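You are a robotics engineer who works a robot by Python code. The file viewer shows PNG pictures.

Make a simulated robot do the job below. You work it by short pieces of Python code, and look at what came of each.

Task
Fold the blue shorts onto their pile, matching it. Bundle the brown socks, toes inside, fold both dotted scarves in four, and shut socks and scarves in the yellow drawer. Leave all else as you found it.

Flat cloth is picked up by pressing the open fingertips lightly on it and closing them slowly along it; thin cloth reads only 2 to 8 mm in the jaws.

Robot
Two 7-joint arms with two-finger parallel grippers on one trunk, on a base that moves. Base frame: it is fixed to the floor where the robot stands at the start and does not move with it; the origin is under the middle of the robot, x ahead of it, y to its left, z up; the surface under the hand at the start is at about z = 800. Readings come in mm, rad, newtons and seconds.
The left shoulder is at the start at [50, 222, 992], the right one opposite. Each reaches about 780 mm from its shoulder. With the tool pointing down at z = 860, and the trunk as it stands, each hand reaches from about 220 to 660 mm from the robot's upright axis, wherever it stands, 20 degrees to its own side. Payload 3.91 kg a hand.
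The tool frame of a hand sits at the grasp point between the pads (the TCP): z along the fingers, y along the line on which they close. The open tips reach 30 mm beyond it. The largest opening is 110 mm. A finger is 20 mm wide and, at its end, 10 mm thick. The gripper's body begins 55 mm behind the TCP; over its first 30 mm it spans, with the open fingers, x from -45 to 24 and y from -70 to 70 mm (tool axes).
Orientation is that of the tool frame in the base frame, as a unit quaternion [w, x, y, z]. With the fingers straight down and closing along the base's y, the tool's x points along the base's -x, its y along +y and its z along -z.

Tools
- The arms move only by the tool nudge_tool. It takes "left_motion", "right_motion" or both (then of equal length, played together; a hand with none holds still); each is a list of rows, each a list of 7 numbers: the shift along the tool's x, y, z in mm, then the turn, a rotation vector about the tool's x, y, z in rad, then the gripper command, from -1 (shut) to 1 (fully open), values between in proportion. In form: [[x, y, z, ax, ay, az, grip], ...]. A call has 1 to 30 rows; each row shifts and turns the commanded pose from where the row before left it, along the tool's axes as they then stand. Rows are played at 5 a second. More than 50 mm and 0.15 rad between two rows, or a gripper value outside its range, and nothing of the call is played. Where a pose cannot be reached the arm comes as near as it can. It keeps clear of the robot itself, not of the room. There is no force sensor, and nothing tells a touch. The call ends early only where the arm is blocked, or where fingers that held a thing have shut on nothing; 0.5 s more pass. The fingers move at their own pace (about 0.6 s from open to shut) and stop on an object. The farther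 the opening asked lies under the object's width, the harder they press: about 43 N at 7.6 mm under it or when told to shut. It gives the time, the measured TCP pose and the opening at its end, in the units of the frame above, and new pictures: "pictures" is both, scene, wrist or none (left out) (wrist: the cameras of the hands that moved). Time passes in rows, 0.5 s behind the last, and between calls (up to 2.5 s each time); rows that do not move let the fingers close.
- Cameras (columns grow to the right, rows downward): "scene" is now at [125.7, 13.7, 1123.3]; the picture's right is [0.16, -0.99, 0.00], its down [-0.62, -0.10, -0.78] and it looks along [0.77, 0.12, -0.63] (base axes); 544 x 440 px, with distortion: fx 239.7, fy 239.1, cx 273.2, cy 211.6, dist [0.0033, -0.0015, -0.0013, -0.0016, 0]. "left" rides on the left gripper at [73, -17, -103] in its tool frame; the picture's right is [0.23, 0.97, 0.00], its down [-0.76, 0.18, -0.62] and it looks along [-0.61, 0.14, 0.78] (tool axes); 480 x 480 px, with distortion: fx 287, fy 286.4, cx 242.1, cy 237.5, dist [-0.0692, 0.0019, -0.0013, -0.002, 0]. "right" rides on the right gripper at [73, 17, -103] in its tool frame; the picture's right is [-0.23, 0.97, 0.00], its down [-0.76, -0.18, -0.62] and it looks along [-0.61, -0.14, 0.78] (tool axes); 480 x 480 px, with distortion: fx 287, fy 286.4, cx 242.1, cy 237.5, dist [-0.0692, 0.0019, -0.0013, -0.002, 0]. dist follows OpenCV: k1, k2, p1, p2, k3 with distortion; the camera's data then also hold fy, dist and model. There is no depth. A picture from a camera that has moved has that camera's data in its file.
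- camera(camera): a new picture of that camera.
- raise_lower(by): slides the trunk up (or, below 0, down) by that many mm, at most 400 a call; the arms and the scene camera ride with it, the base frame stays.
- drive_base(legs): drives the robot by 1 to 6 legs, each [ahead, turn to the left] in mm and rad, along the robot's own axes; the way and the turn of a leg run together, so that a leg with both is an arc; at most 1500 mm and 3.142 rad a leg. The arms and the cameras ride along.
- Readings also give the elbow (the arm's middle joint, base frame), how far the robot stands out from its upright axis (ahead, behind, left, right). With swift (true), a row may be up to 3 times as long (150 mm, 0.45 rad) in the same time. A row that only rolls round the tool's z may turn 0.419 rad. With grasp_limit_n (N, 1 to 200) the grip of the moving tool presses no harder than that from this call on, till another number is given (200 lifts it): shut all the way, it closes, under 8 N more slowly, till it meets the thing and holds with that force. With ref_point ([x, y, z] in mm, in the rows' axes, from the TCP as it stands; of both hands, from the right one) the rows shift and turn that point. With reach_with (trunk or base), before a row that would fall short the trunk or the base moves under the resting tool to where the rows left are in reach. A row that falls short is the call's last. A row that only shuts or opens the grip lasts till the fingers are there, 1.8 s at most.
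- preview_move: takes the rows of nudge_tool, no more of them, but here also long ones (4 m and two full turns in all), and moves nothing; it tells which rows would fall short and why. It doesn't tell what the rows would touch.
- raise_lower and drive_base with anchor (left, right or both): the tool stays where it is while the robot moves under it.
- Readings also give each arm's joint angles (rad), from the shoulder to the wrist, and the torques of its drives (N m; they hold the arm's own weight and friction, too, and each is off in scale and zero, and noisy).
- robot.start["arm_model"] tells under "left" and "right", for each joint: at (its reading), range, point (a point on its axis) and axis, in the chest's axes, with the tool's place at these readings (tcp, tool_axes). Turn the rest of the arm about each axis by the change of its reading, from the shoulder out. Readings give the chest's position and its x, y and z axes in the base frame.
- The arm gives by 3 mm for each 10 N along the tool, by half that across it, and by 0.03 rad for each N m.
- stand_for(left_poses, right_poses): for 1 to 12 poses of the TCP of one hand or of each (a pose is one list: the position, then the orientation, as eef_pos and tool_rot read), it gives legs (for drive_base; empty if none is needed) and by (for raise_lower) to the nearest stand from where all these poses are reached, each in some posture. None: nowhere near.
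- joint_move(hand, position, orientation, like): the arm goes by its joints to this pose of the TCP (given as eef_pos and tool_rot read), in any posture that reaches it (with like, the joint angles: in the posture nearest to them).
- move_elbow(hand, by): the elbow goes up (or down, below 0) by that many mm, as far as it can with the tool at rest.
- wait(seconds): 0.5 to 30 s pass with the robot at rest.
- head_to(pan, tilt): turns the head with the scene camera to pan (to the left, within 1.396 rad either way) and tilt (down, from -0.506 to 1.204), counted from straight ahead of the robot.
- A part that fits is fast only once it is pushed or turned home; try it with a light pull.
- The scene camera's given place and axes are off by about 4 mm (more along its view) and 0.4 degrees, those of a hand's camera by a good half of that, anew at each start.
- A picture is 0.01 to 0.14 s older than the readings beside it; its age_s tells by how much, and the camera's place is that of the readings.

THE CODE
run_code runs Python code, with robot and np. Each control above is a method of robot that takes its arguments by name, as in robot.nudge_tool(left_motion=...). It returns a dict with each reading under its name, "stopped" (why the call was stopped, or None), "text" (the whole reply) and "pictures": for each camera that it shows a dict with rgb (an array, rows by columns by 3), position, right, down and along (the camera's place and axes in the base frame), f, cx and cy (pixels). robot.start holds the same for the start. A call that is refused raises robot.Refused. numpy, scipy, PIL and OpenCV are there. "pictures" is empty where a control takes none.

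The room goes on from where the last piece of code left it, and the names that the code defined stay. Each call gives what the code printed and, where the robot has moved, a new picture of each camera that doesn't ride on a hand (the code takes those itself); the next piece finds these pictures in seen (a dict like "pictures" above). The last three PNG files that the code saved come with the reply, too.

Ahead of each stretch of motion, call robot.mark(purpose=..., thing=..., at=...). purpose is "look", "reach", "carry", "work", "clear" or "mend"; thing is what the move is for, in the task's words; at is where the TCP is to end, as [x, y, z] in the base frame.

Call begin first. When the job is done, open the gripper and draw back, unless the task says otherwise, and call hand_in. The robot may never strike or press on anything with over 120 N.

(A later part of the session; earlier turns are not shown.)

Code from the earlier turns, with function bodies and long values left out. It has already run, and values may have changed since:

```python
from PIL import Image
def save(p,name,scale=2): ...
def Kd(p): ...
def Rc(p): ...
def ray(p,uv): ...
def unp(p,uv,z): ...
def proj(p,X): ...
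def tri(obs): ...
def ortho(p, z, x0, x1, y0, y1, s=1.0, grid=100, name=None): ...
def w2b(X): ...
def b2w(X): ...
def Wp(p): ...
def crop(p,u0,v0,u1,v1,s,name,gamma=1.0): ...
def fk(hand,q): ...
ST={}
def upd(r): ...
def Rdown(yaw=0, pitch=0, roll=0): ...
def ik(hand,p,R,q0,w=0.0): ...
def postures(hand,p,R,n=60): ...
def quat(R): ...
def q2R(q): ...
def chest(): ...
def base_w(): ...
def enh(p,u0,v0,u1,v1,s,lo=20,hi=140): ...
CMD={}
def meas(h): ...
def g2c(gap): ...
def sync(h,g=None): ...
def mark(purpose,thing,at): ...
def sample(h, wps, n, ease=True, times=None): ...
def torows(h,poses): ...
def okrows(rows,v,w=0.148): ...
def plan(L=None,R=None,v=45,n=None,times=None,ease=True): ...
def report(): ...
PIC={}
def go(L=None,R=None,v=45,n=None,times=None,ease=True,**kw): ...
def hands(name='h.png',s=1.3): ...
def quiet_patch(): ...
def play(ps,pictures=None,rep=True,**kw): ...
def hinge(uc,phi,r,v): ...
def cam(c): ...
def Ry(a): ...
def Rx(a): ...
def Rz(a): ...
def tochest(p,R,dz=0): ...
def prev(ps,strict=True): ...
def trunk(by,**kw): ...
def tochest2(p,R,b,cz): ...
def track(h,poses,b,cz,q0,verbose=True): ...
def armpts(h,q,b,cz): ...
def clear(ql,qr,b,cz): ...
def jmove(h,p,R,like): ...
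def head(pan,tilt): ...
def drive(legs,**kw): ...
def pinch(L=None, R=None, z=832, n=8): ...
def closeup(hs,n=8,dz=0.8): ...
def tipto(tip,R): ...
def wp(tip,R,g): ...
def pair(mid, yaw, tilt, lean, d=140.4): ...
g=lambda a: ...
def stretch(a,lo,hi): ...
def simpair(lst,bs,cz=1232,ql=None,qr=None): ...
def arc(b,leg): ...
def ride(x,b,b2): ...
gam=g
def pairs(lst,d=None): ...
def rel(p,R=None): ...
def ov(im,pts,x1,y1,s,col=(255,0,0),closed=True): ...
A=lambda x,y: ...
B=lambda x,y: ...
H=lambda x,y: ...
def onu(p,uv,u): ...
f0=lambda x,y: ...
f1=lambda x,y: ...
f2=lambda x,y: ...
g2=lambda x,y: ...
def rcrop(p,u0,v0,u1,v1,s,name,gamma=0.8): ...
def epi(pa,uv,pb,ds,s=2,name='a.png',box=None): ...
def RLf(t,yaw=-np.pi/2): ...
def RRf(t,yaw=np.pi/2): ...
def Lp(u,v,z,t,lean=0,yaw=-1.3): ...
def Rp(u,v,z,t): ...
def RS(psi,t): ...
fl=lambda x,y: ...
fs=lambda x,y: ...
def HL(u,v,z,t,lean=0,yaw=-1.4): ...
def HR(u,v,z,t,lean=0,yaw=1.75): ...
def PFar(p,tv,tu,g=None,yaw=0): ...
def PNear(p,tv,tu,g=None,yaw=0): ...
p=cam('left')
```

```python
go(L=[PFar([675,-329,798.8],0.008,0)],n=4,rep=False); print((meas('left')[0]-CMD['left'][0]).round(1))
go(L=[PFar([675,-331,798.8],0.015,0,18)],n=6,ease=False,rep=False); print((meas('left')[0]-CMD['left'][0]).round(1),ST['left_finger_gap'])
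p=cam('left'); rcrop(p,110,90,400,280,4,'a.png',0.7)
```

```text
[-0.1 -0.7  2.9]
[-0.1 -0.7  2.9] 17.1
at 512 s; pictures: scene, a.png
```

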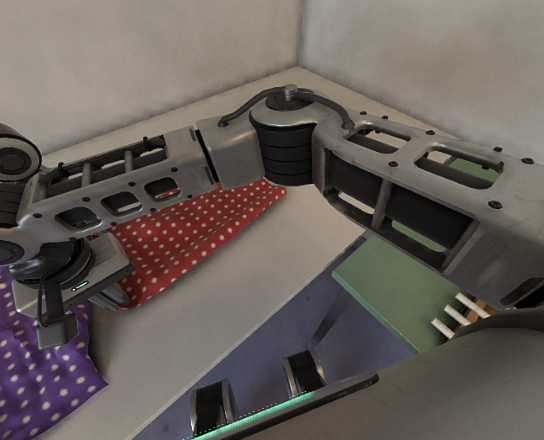

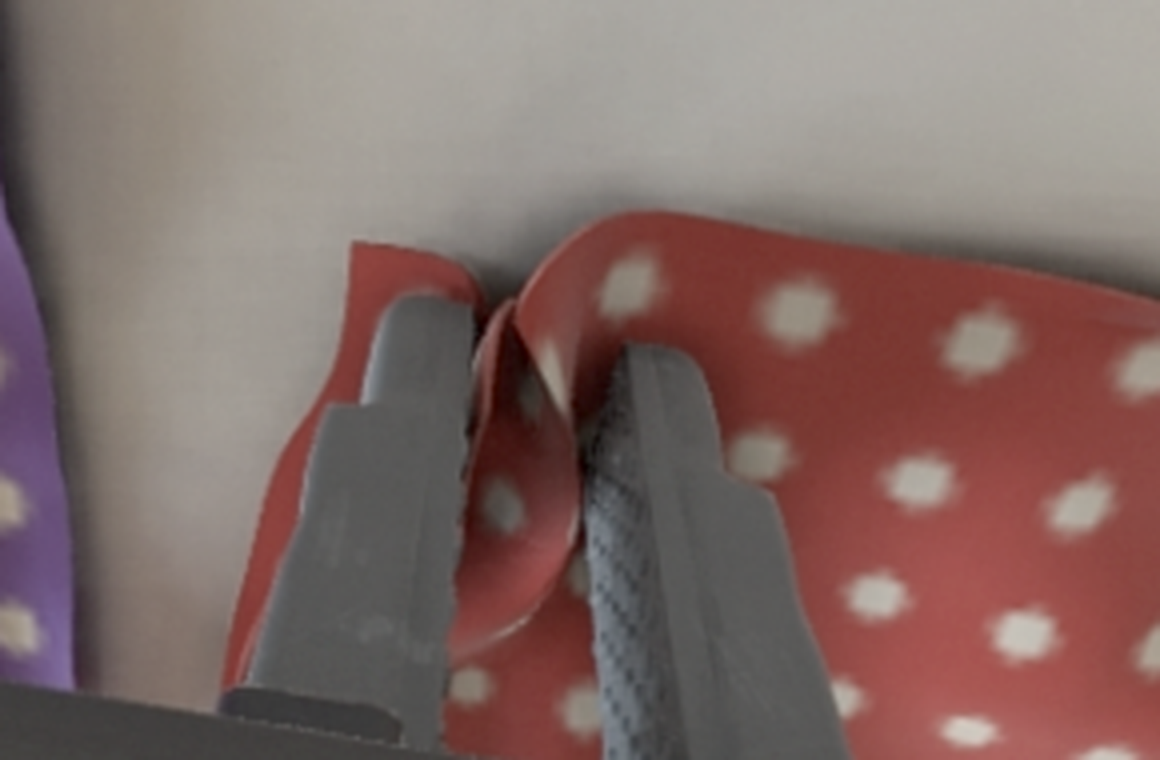

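```python
go(L=[PFar([675,-332,799],0.02,0,0)],n=4,ease=False,rep=False); print(ST['left_finger_gap'])
mark('work','dotted scarf (red)',[605,-675,845])
go(L=[PFar([677,-352,862],0.0,0.03)],R=[PNear([528,-340,862],0.0,0.03)],v=25)
hands('h.png'); PS=cam('scene'); ortho(PS,806,450,780,-780,-400,s=2.5,grid=50,name='o.png')
```

```text
3.1
left [ 676.1 -352.1  892.1] err [-0.  -0.1  0.1] rot err 0.005 gap 3.1 q [ 1.79  0.78 -1.92  1.75  1.66 -1.35 -1.81] elb [ 585.  -83. 1141.]
right [ 526.7 -341.1  891.3] err [-0.4 -1.1 -0.7] rot err 0.009 gap 2.1 q [ 1.53 -0.25 -1.6   1.46  1.51 -1.55  1.31] elb [ 430. -614. 1088.]
base [ 172.63 -364.96   -0.4 ] chest z 1099.4 t 514.6
at 515 s; pictures: scene, h.png, o.png
```

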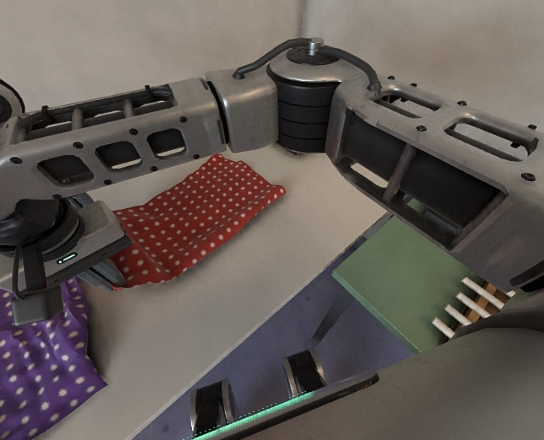

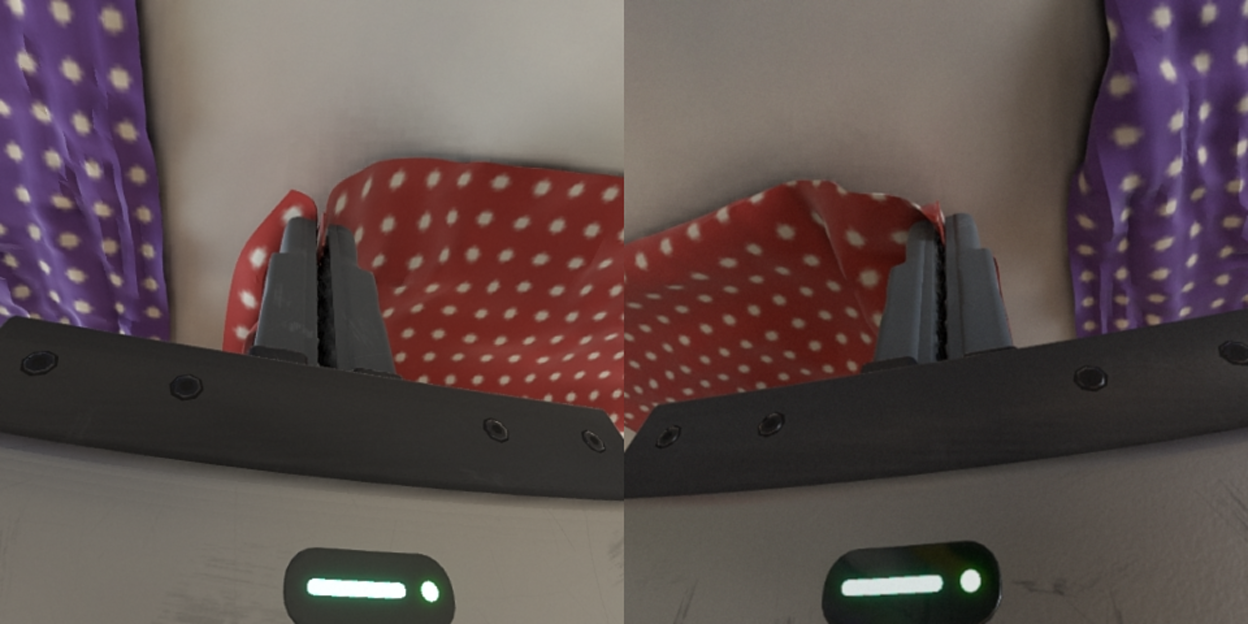

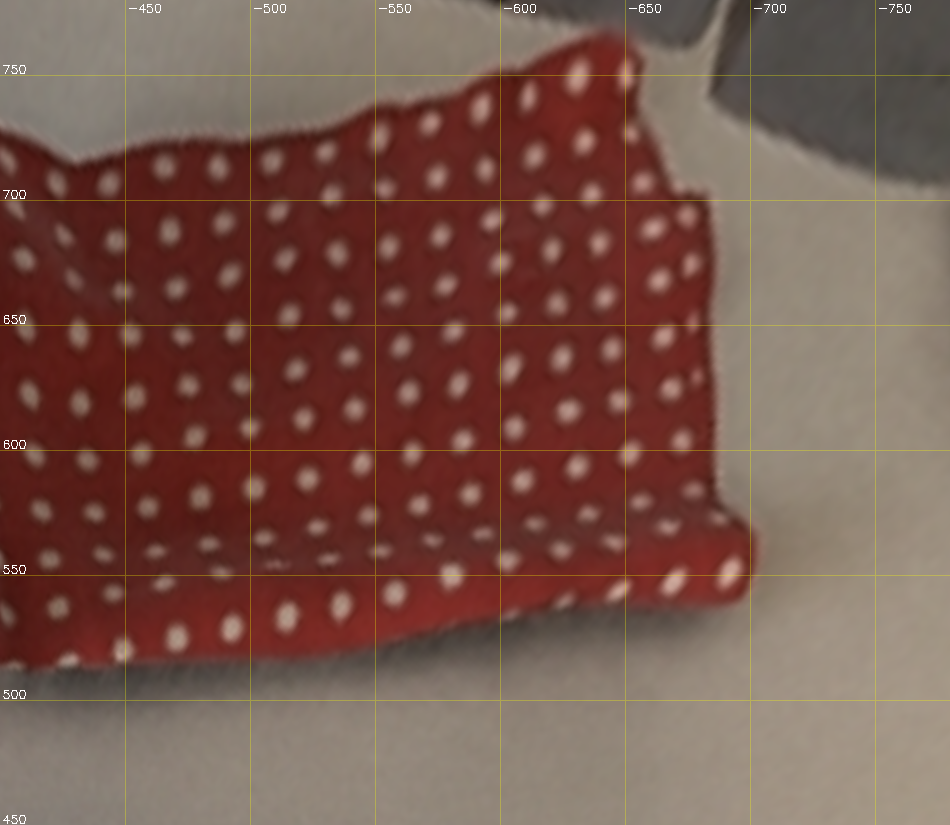

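```python
mark('mend','dotted scarf (red)',[740,-650,850])
go(L=[PFar([677,-346,818],0.0,0.0)],R=[PNear([528,-324,810],0.0,0.0)],v=25,rep=False)
go(R=[(None,None,24)],n=1,rep=False)
Rw=[PNear([528,-326,850],0.0,0.0,30),PNear([600,-520,900],0.0,0.2,44),PNear([735,-655,870],0.0,0.4,44)]
ps=plan(R=Rw,v=45); prev(ps); play(ps)
p=cam('right'); crop(p,0,0,480,300,2,'a.png',0.7); PS2=cam('scene'); save(PS2,'s.png',2)
Image.fromarray(gam(ortho(p,804,560,820,-780,-520,s=3.5,grid=50))).save('o.png')
```

```text
15 rows: every row is in reach
left [ 676.9 -346.   847.5] err [-0.1  0.  -0.5] rot err 0.004 gap 3.1 q [ 1.71  0.78 -1.96  1.72  1.63 -1.26 -1.83] elb [ 588.  -85. 1122.]
right [ 723.2 -655.3  896.3] err [-0.1 -0.3 -1.3] rot err 0.007 gap 44.1 q [ 1.5   0.26 -1.53  1.08  1.32 -1.2   0.46] elb [ 379. -755. 1078.]
base [ 172.63 -364.96   -0.4 ] chest z 1098.7 t 519.9
at 520 s; pictures: scene, a.png, s.png, o.png
```

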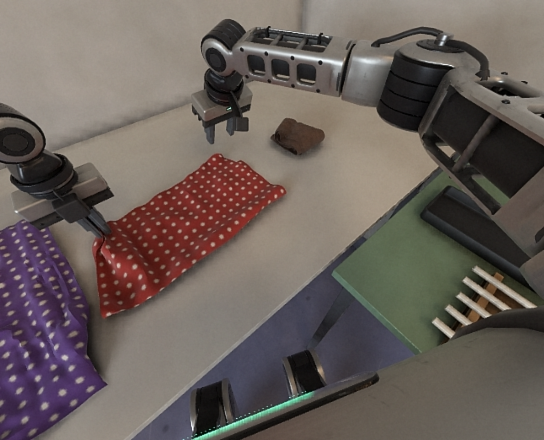

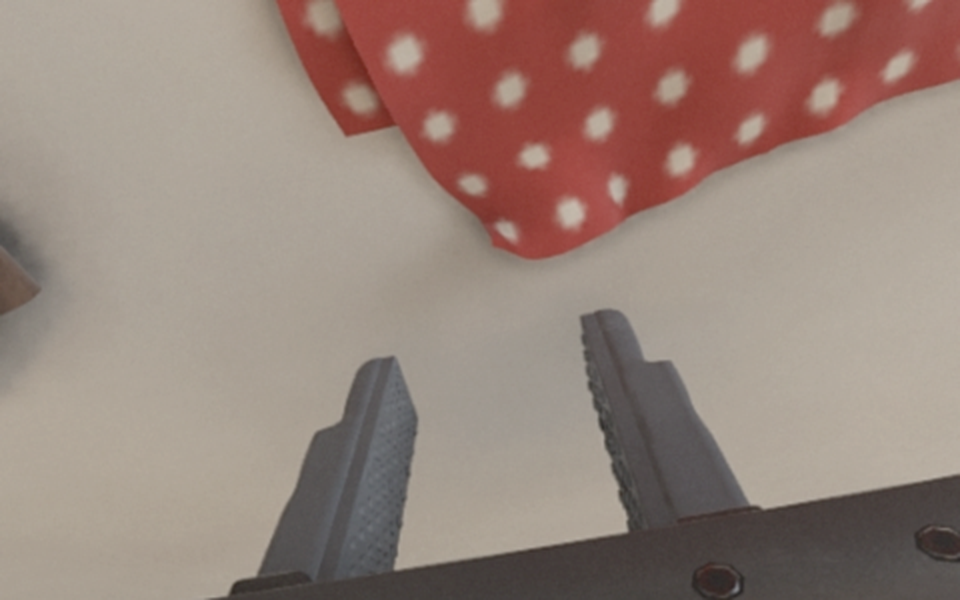

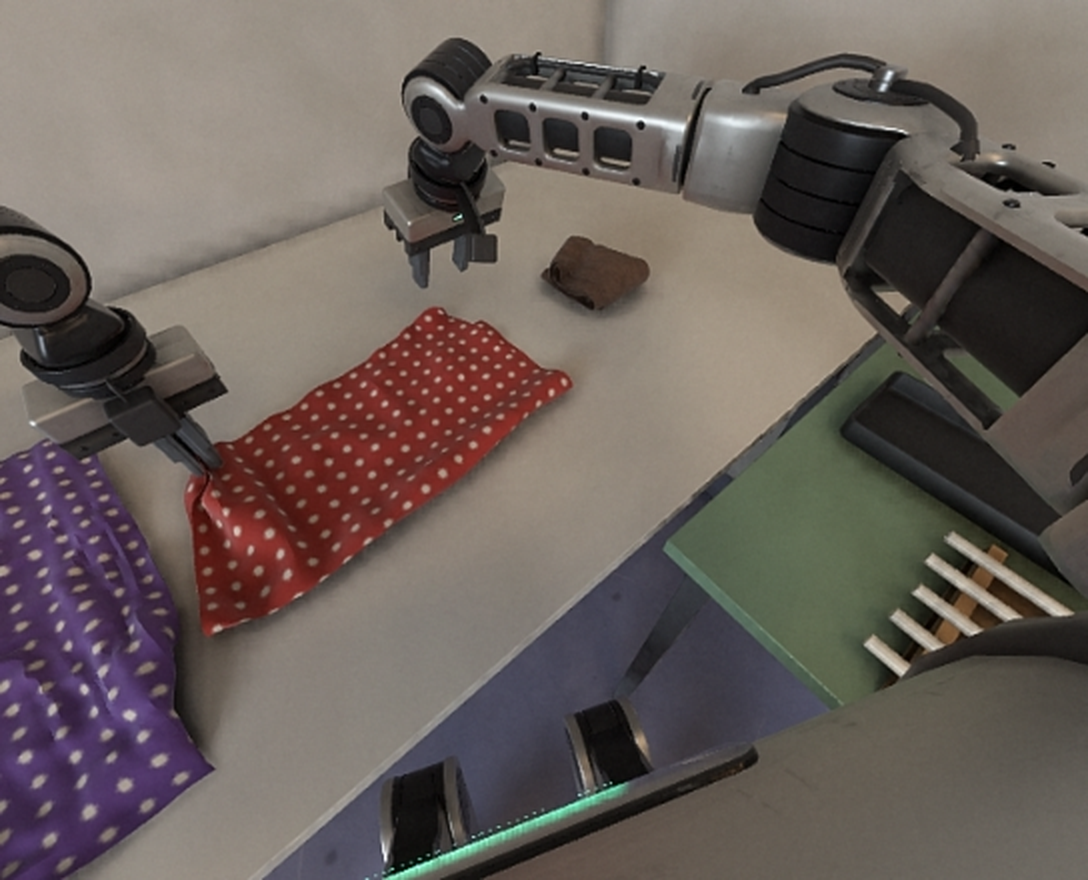

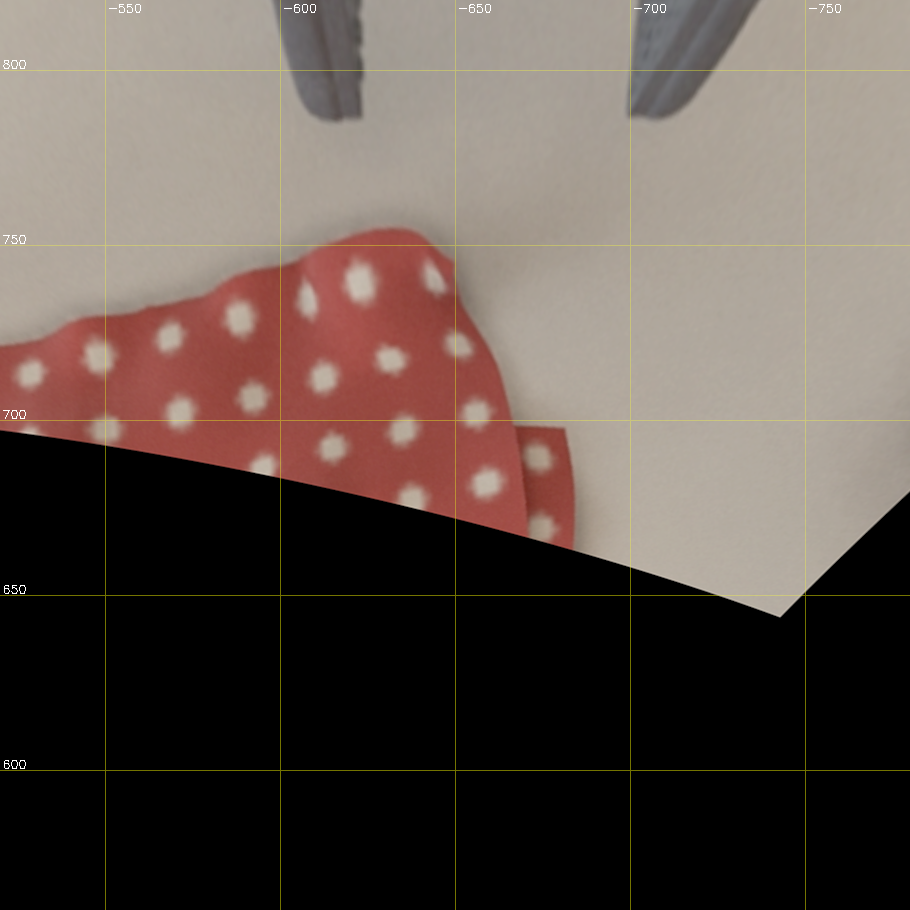

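```python
go(R=[PNear([733,-636,822],0,0.38,44),PNear([733,-636,802.5],0,0.38,44)],v=25,times=[2,3.3],rep=False); print((meas('right')[0]-CMD['right'][0]).round(1))
go(R=[PNear([733,-636,803],0,0.38,0)],n=5,ease=False,rep=False); print(ST['right_finger_gap'])
Rw=[PNear([705,-648,860],0,0.3),PNear([640,-662,890],0,0.15,None,-0.1),PNear([668,-656,850],0,0.12,None,-0.17),PNear([684,-650,813],0,0.12,None,-0.2)]
ps=plan(R=Rw,v=25); prev(ps); play(ps)
p=cam('right'); crop(p,0,0,480,300,2,'a.png',0.7); PS2=cam('scene'); rcrop(PS2,70,130,330,330,4,'s.png',0.8)
ortho(PS2,806,450,780,-780,-260,s=2.2,grid=50,name='o.png')
```

```text
[ 0.2 -0.3  2.8]
2.1
14 rows: every row is in reach
left [ 676.6 -346.8  847.7] err [-0.4 -0.8 -0.3] rot err 0.009 gap 3.1 q [ 1.71  0.79 -1.96  1.73  1.63 -1.26 -1.83] elb [ 587.  -84. 1121.]
right [ 680.  -648.4  842.7] err [-0.5  0.8 -0.1] rot err 0.012 gap 2.1 q [ 1.46  0.2  -1.6   0.99  1.45 -1.37  0.6 ] elb [ 389. -739. 1063.]
base [ 172.65 -365.06   -0.4 ] chest z 1097.2 t 526.8
at 527 s; pictures: scene, a.png, s.png, o.png
```

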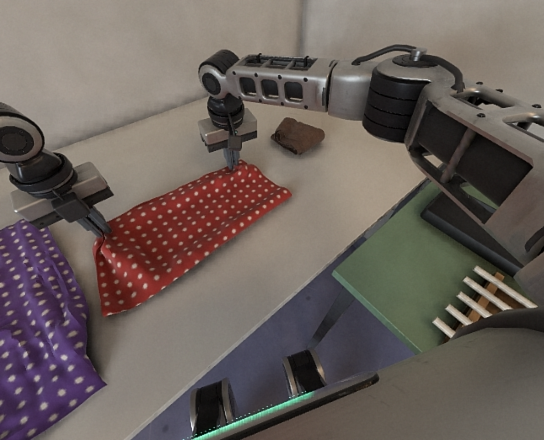

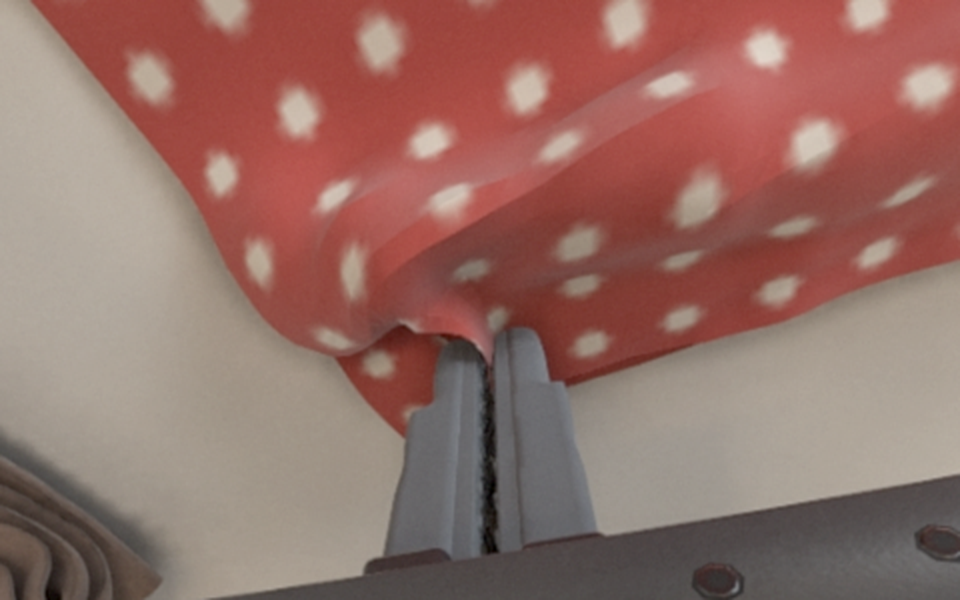

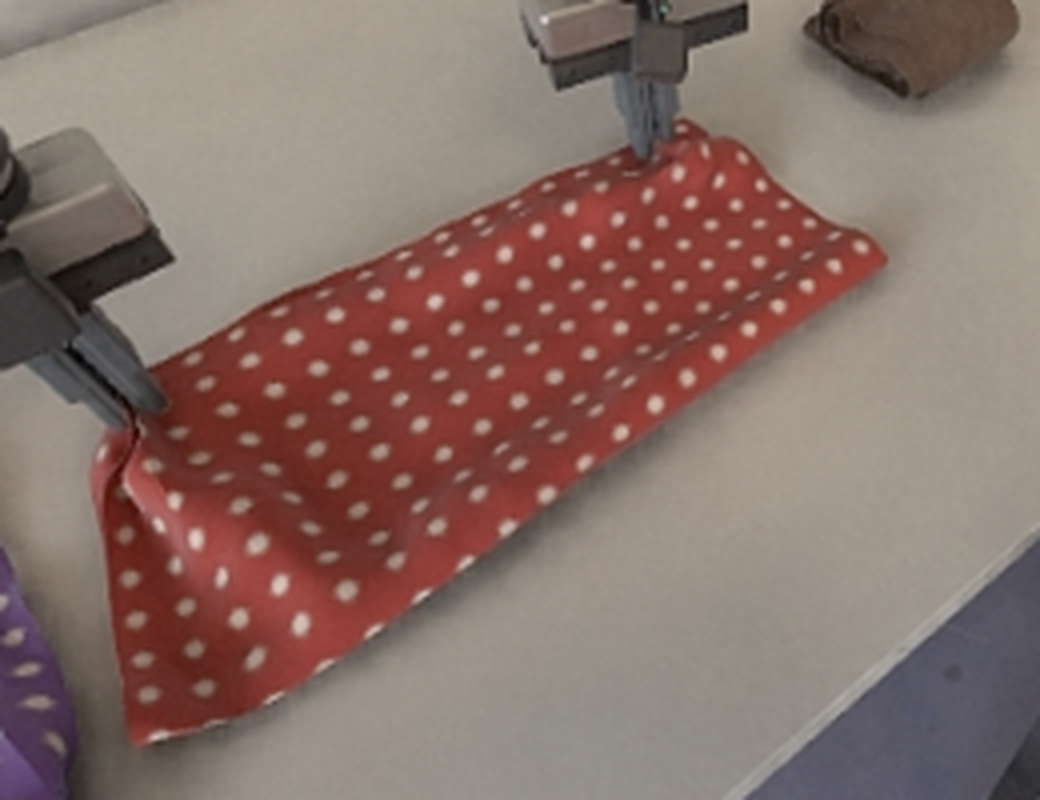

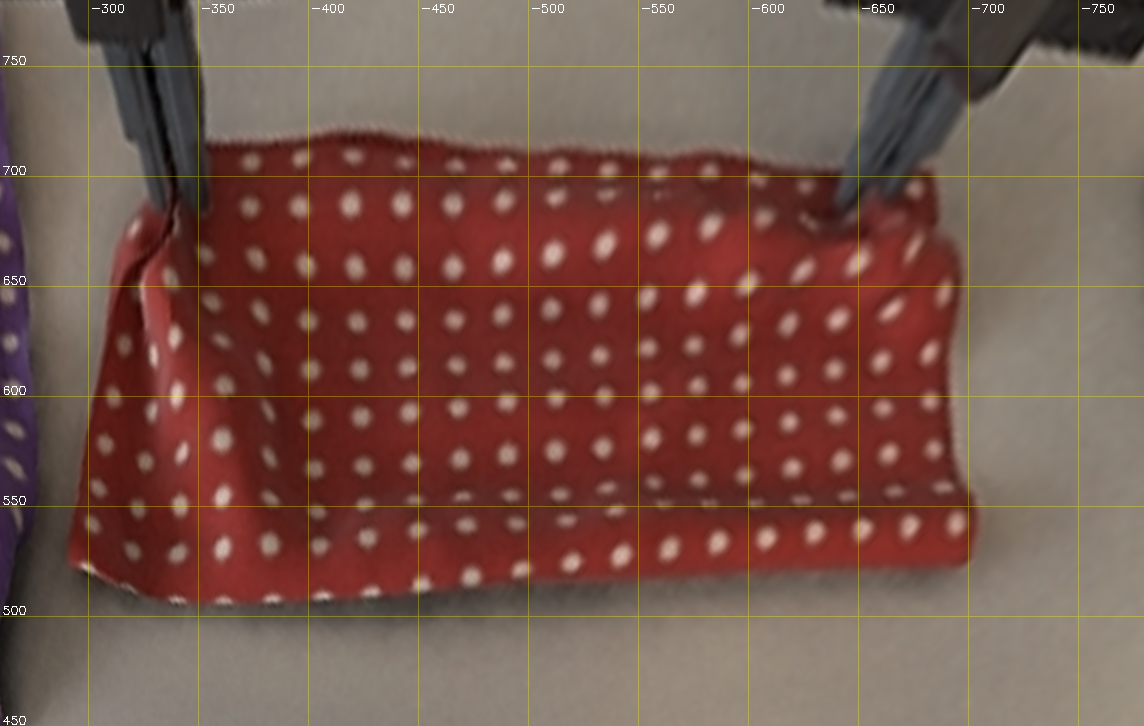

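```python
go(R=[PNear([678,-650,812],0,0.12,30,-0.2)],n=2,rep=False)
mark('reach','dotted scarf (red)',[532,-327,831])
Rw=[PNear([678,-650,852],0,0.12,34,-0.15),PNear([585,-480,885],0,0.05,42),PNear([532,-328,838],0,0,42)]
ps=plan(R=Rw,v=45); prev(ps); play(ps)
p=cam('right'); crop(p,0,0,480,300,2,'a.png',0.7); PS2=cam('scene')
ortho(PS2,806,450,780,-780,-260,s=2.2,grid=50,name='s.png')
Image.fromarray(gam(ortho(p,804,470,650,-420,-230,s=5,grid=50))).save('o.png')
```

```text
14 rows: every row is in reach
left [ 676.6 -345.6  847.3] err [-0.4  0.4 -0.7] rot err 0.004 gap 3.1 q [ 1.71  0.78 -1.96  1.72  1.62 -1.26 -1.83] elb [ 587.  -84. 1123.]
right [ 531.1 -328.3  867.3] err [-0.9 -0.3 -0.7] rot err 0.005 gap 42.3 q [ 1.47 -0.3  -1.62  1.37  1.48 -1.54  1.28] elb [ 430. -598. 1070.]
base [ 172.65 -365.06   -0.4 ] chest z 1099.6 t 531.1
at 531 s; pictures: scene, a.png, s.png, o.png
```

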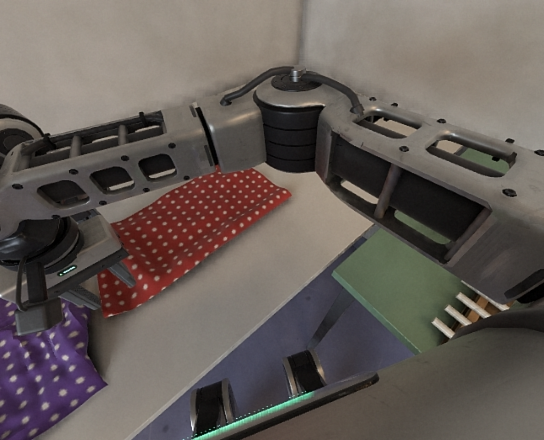

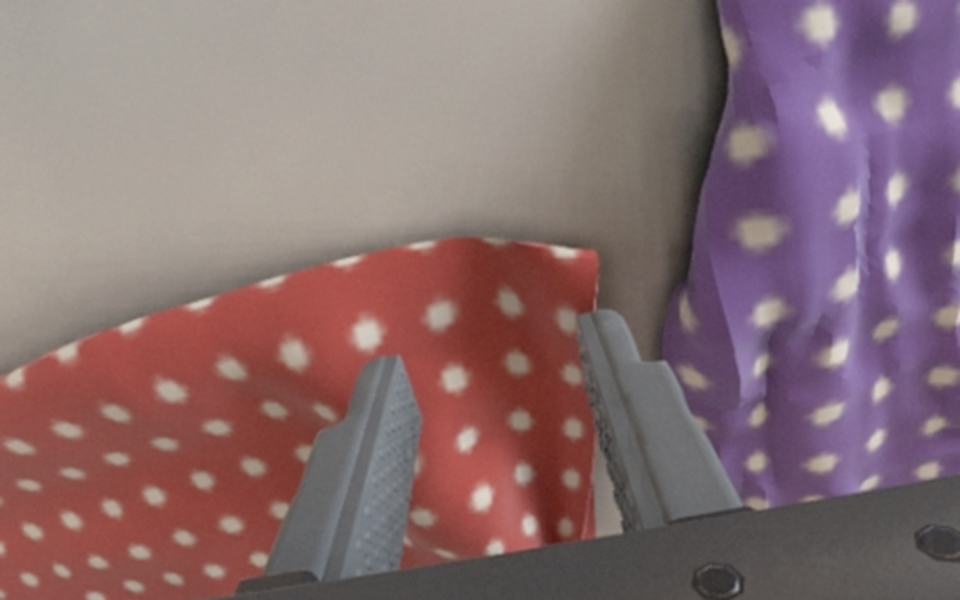

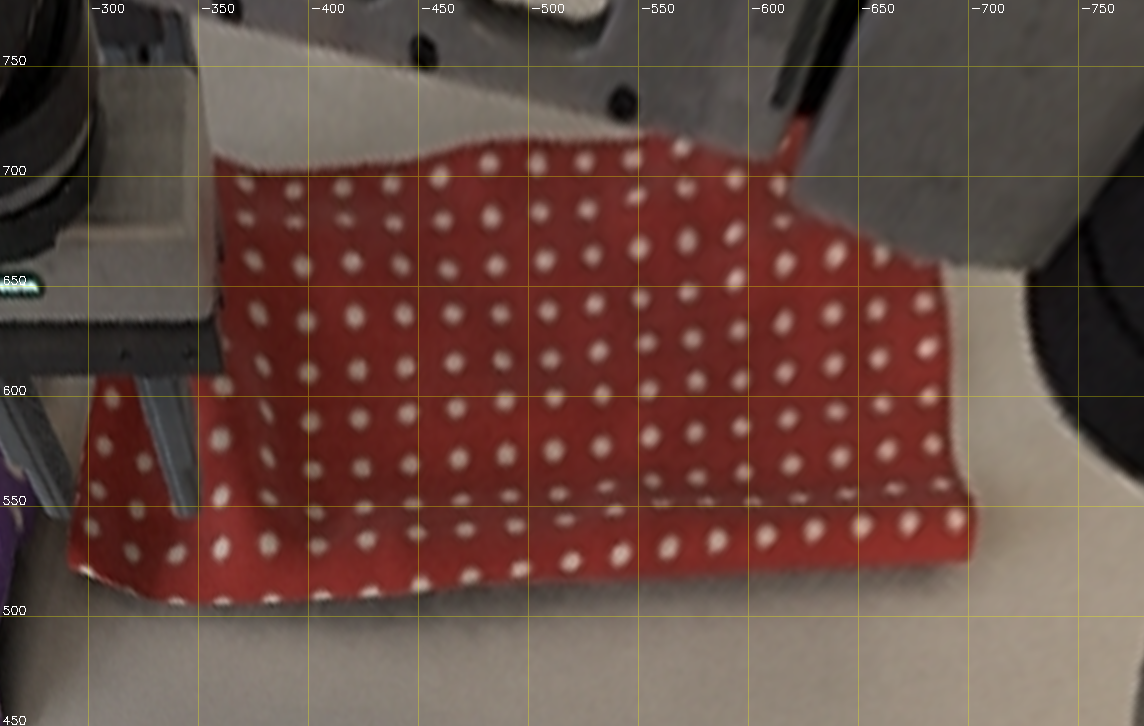

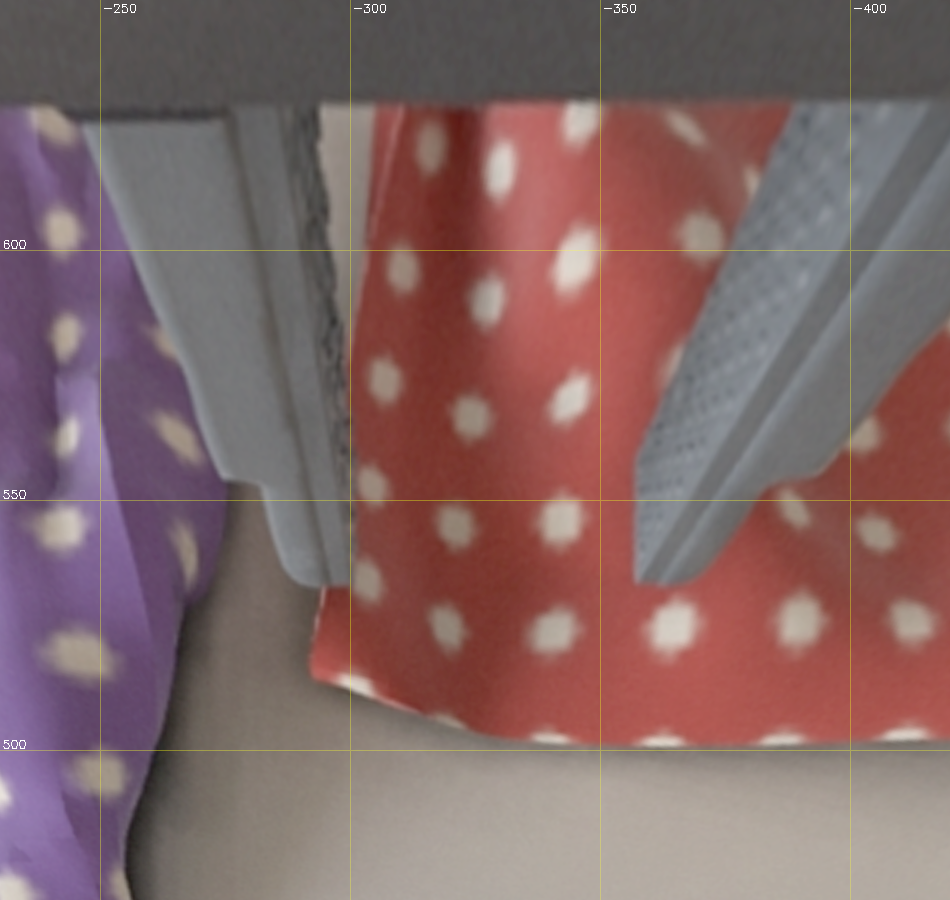

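```python
go(R=[PNear([527,-324,815],0.01,0,37),PNear([527,-324,798.8],0.01,0,37)],v=14,times=[2,3.3],rep=False); print((meas('right')[0]-CMD['right'][0]).round(1))
go(R=[PNear([527,-326,799],0.01,0,0)],n=6,ease=False,rep=False); print(ST['right_finger_gap'])
mark('work','dotted scarf (red)',[610,-638,848])
Lw=[PFar([677,-368,868],0.0,0.02),PFar([679,-420,920],0.0,0.06),PFar([681,-495,938],0.03,0.12)]
Rw=[PNear([528,-354,868],0.0,0.02),PNear([530,-414,922],0.0,0.06),PNear([532,-497,942],0.03,0.12)]
ps=plan(L=Lw,R=Rw,v=26,times=[65,140,218]); prev(ps); play(ps)
hands('h.png'); PS2=cam('scene'); save(PS2,'s.png',2)
a=ortho(PIC['left'],804,620,780,-760,-500,s=3.5,grid=50); c_=ortho(PIC['right'],804,460,620,-760,-500,s=3.5,grid=50)
Image.fromarray(gam(np.vstack([a,c_]))).save('o.png')
```

```text
[-1.  -0.3  3.2]
8.0
12 rows: every row is in reach
left [ 677.7 -493.7  967.2] err [ 0.3  0.4 -0.6] rot err 0.003 gap 3.1 q [ 1.85  0.36 -1.79  1.42  1.73 -1.45 -1.71] elb [ 593. -207. 1173.]
right [ 528.7 -496.6  971.3] err [ 0.3 -0.5 -0.5] rot err 0.005 gap 1.8 q [ 1.66  0.24 -1.46  1.82  1.57 -1.66  1.18] elb [ 382. -749. 1127.]
base [ 172.63 -364.96   -0.4 ] chest z 1099.0 t 542.7
at 543 s; pictures: scene, h.png, s.png, o.png
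```

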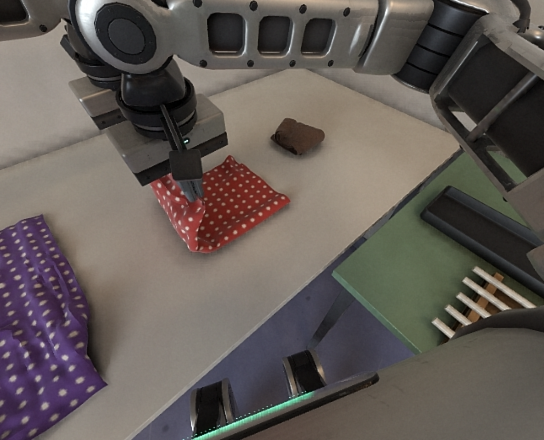

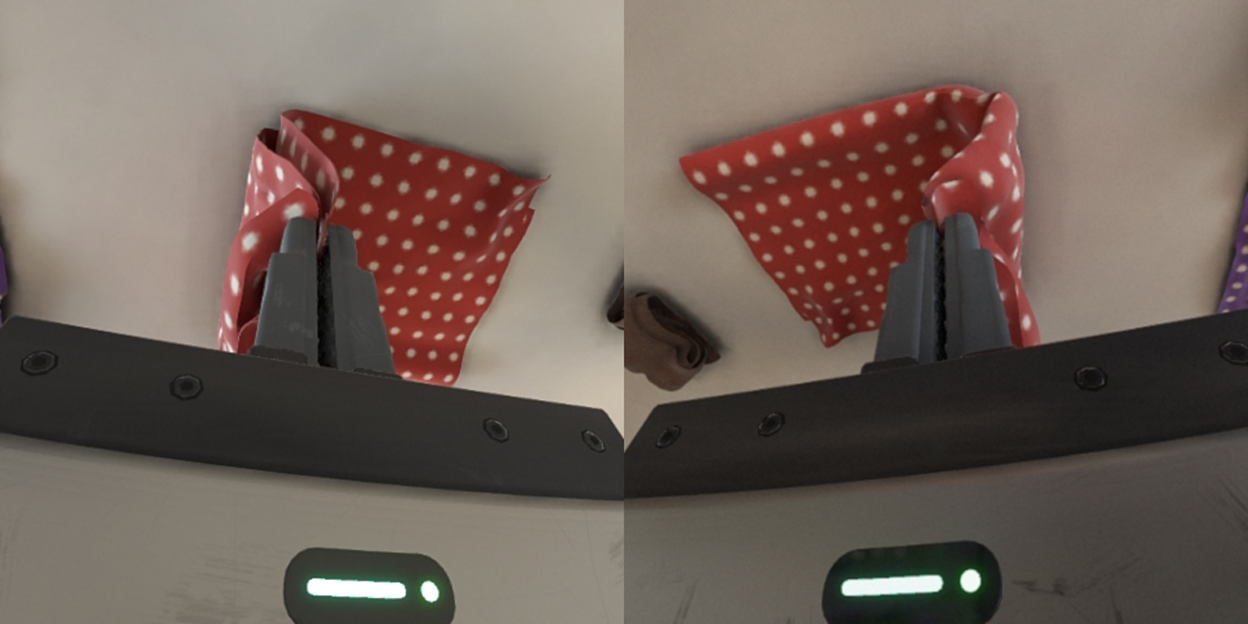

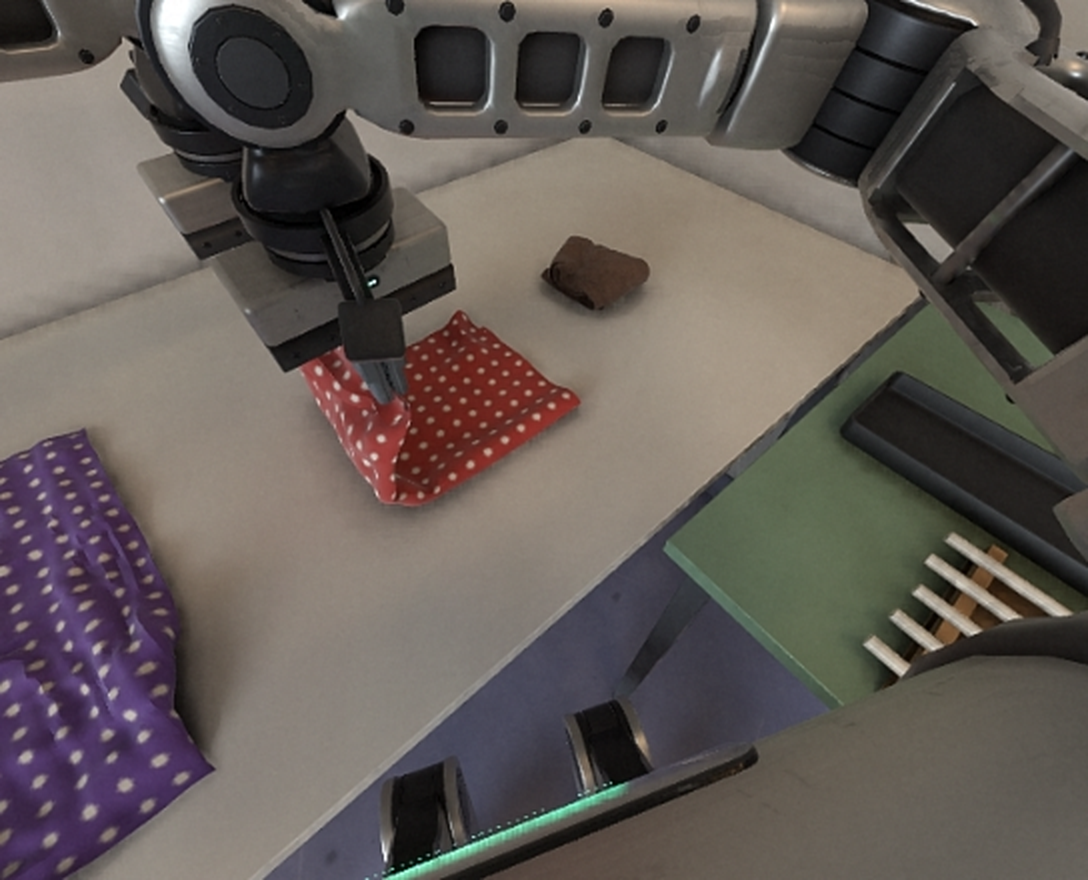

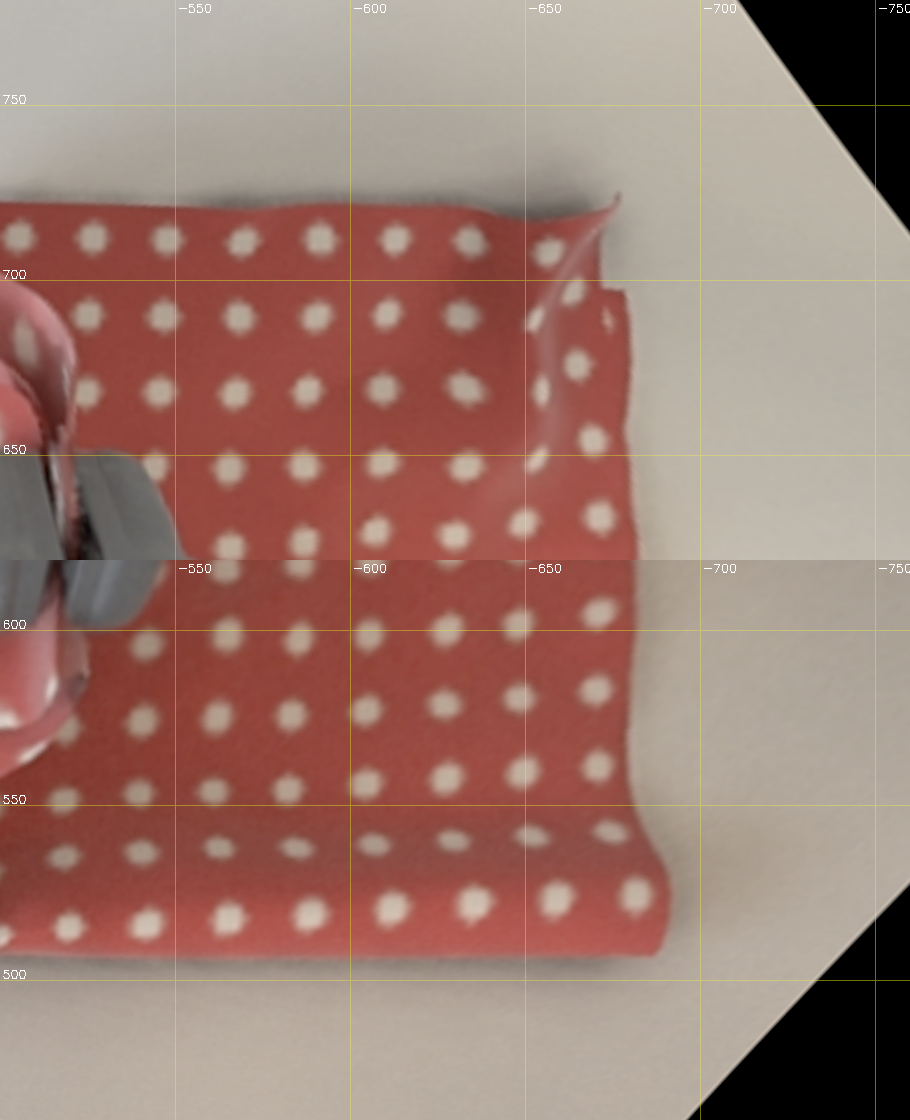

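```python
Lw=[PFar([685,-575,900],0.08,0.18),PFar([688,-622,822],0.1,0.2)]
Rw=[PNear([534,-585,903],0.08,0.18),PNear([535,-642,822],0.1,0.2)]
ps=plan(L=Lw,R=Rw,v=24); prev(ps); play(ps)
hands('h.png'); PS2=cam('scene'); rcrop(PS2,130,110,330,280,5,'s.png',0.8)
a=ortho(PIC['left'],808,620,780,-720,-460,s=3.5,grid=50); c_=ortho(PIC['right'],808,460,620,-720,-460,s=3.5,grid=50)
Image.fromarray(gam(np.vstack([a,c_]))).save('o.png')
```

```text
11 rows: every row is in reach
left [ 681.7 -619.   851.5] err [-0.4  0.1  0.2] rot err 0.003 gap 3.1 q [ 1.59 -0.07 -1.88  0.9   1.6  -1.2  -1.73] elb [ 563. -331. 1098.]
right [ 528.6 -639.1  851.1] err [-0.4 -0.  -0.2] rot err 0.005 gap 1.8 q [ 1.46  0.64 -1.66  1.93  1.22 -1.42  0.92] elb [ 300. -833. 1070.]
base [ 172.63 -364.96   -0.4 ] chest z 1099.1 t 545.3
at 545 s; pictures: scene, h.png, s.png, o.png
```

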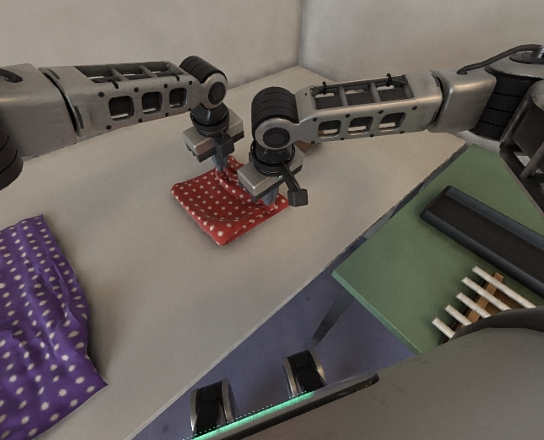

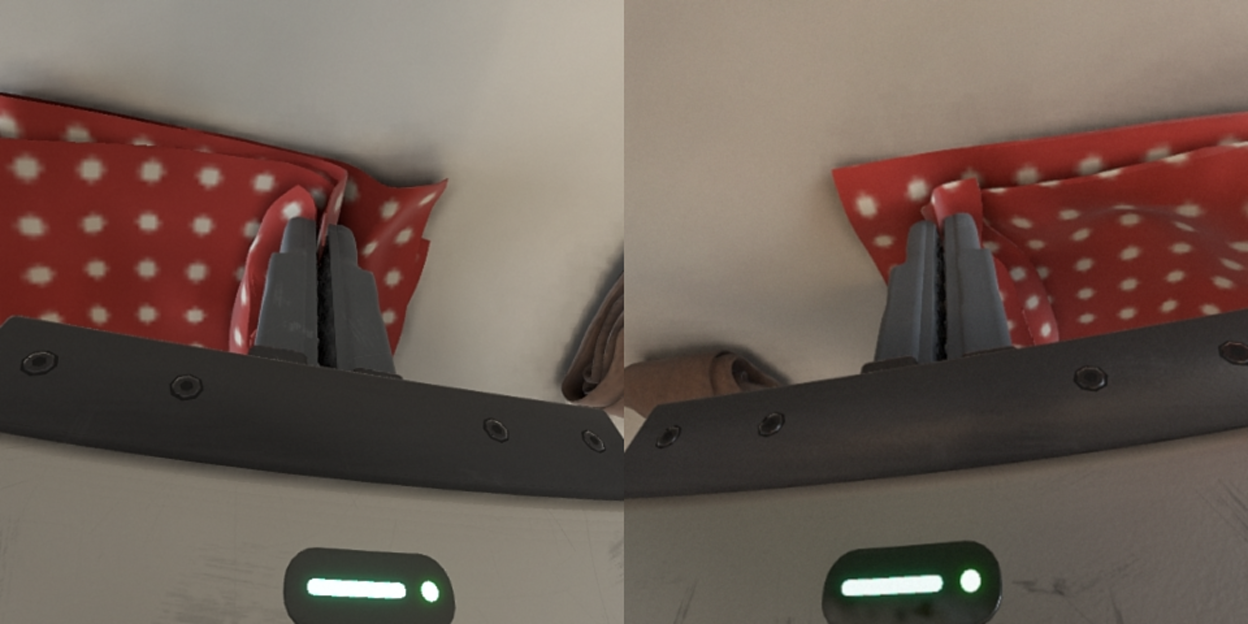

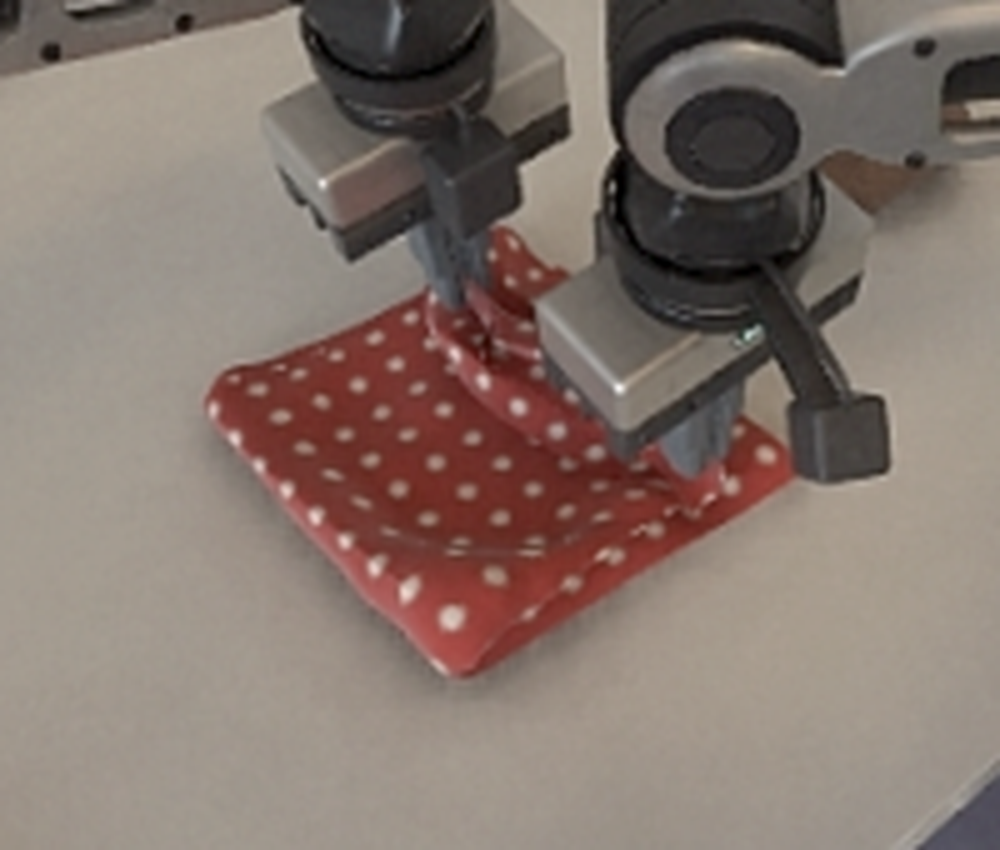

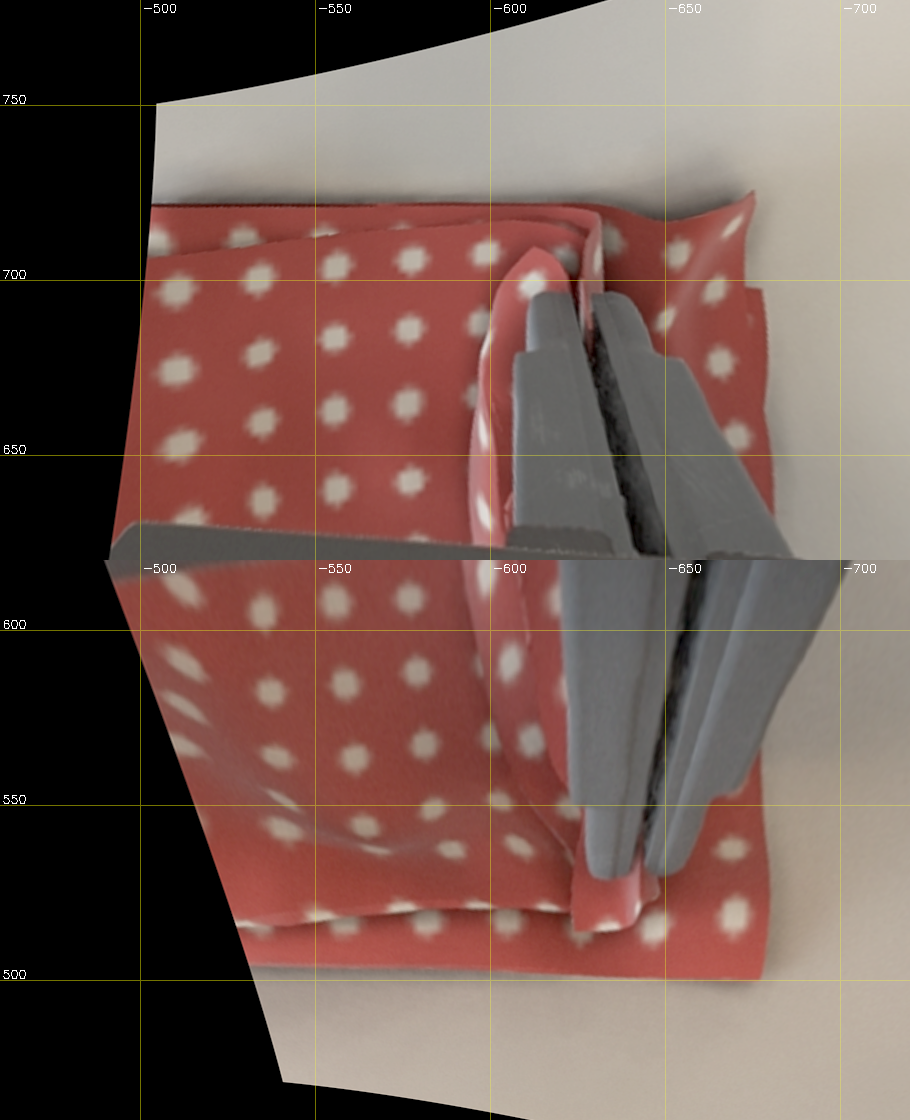

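```python
go(L=[PFar([686,-626,818],0.1,0.2)],R=[PNear([525,-643,818],0.1,0.2)],n=2,rep=False)
go(L=[PFar([686,-636,818],0.1,0.2,30)],R=[PNear([525,-652,818],0.1,0.2,30)],n=2,rep=False)
go(L=[PFar([686,-640,835],0.1,0.2),PFar([682,-615,868],0.08,0.2)],R=[PNear([525,-655,835],0.1,0.2),PNear([528,-620,868],0.08,0.2)],v=25,rep=False)
hands('h.png'); PS2=cam('scene'); rcrop(PS2,130,110,330,280,5,'s.png',0.8)
a=ortho(PIC['left'],808,620,780,-720,-460,s=3.5,grid=50); c_=ortho(PIC['right'],808,460,620,-720,-460,s=3.5,grid=50)
Image.fromarray(gam(np.vstack([a,c_]))).save('o.png')
```

```text
at 548 s; pictures: scene, h.png, s.png, o.png
```

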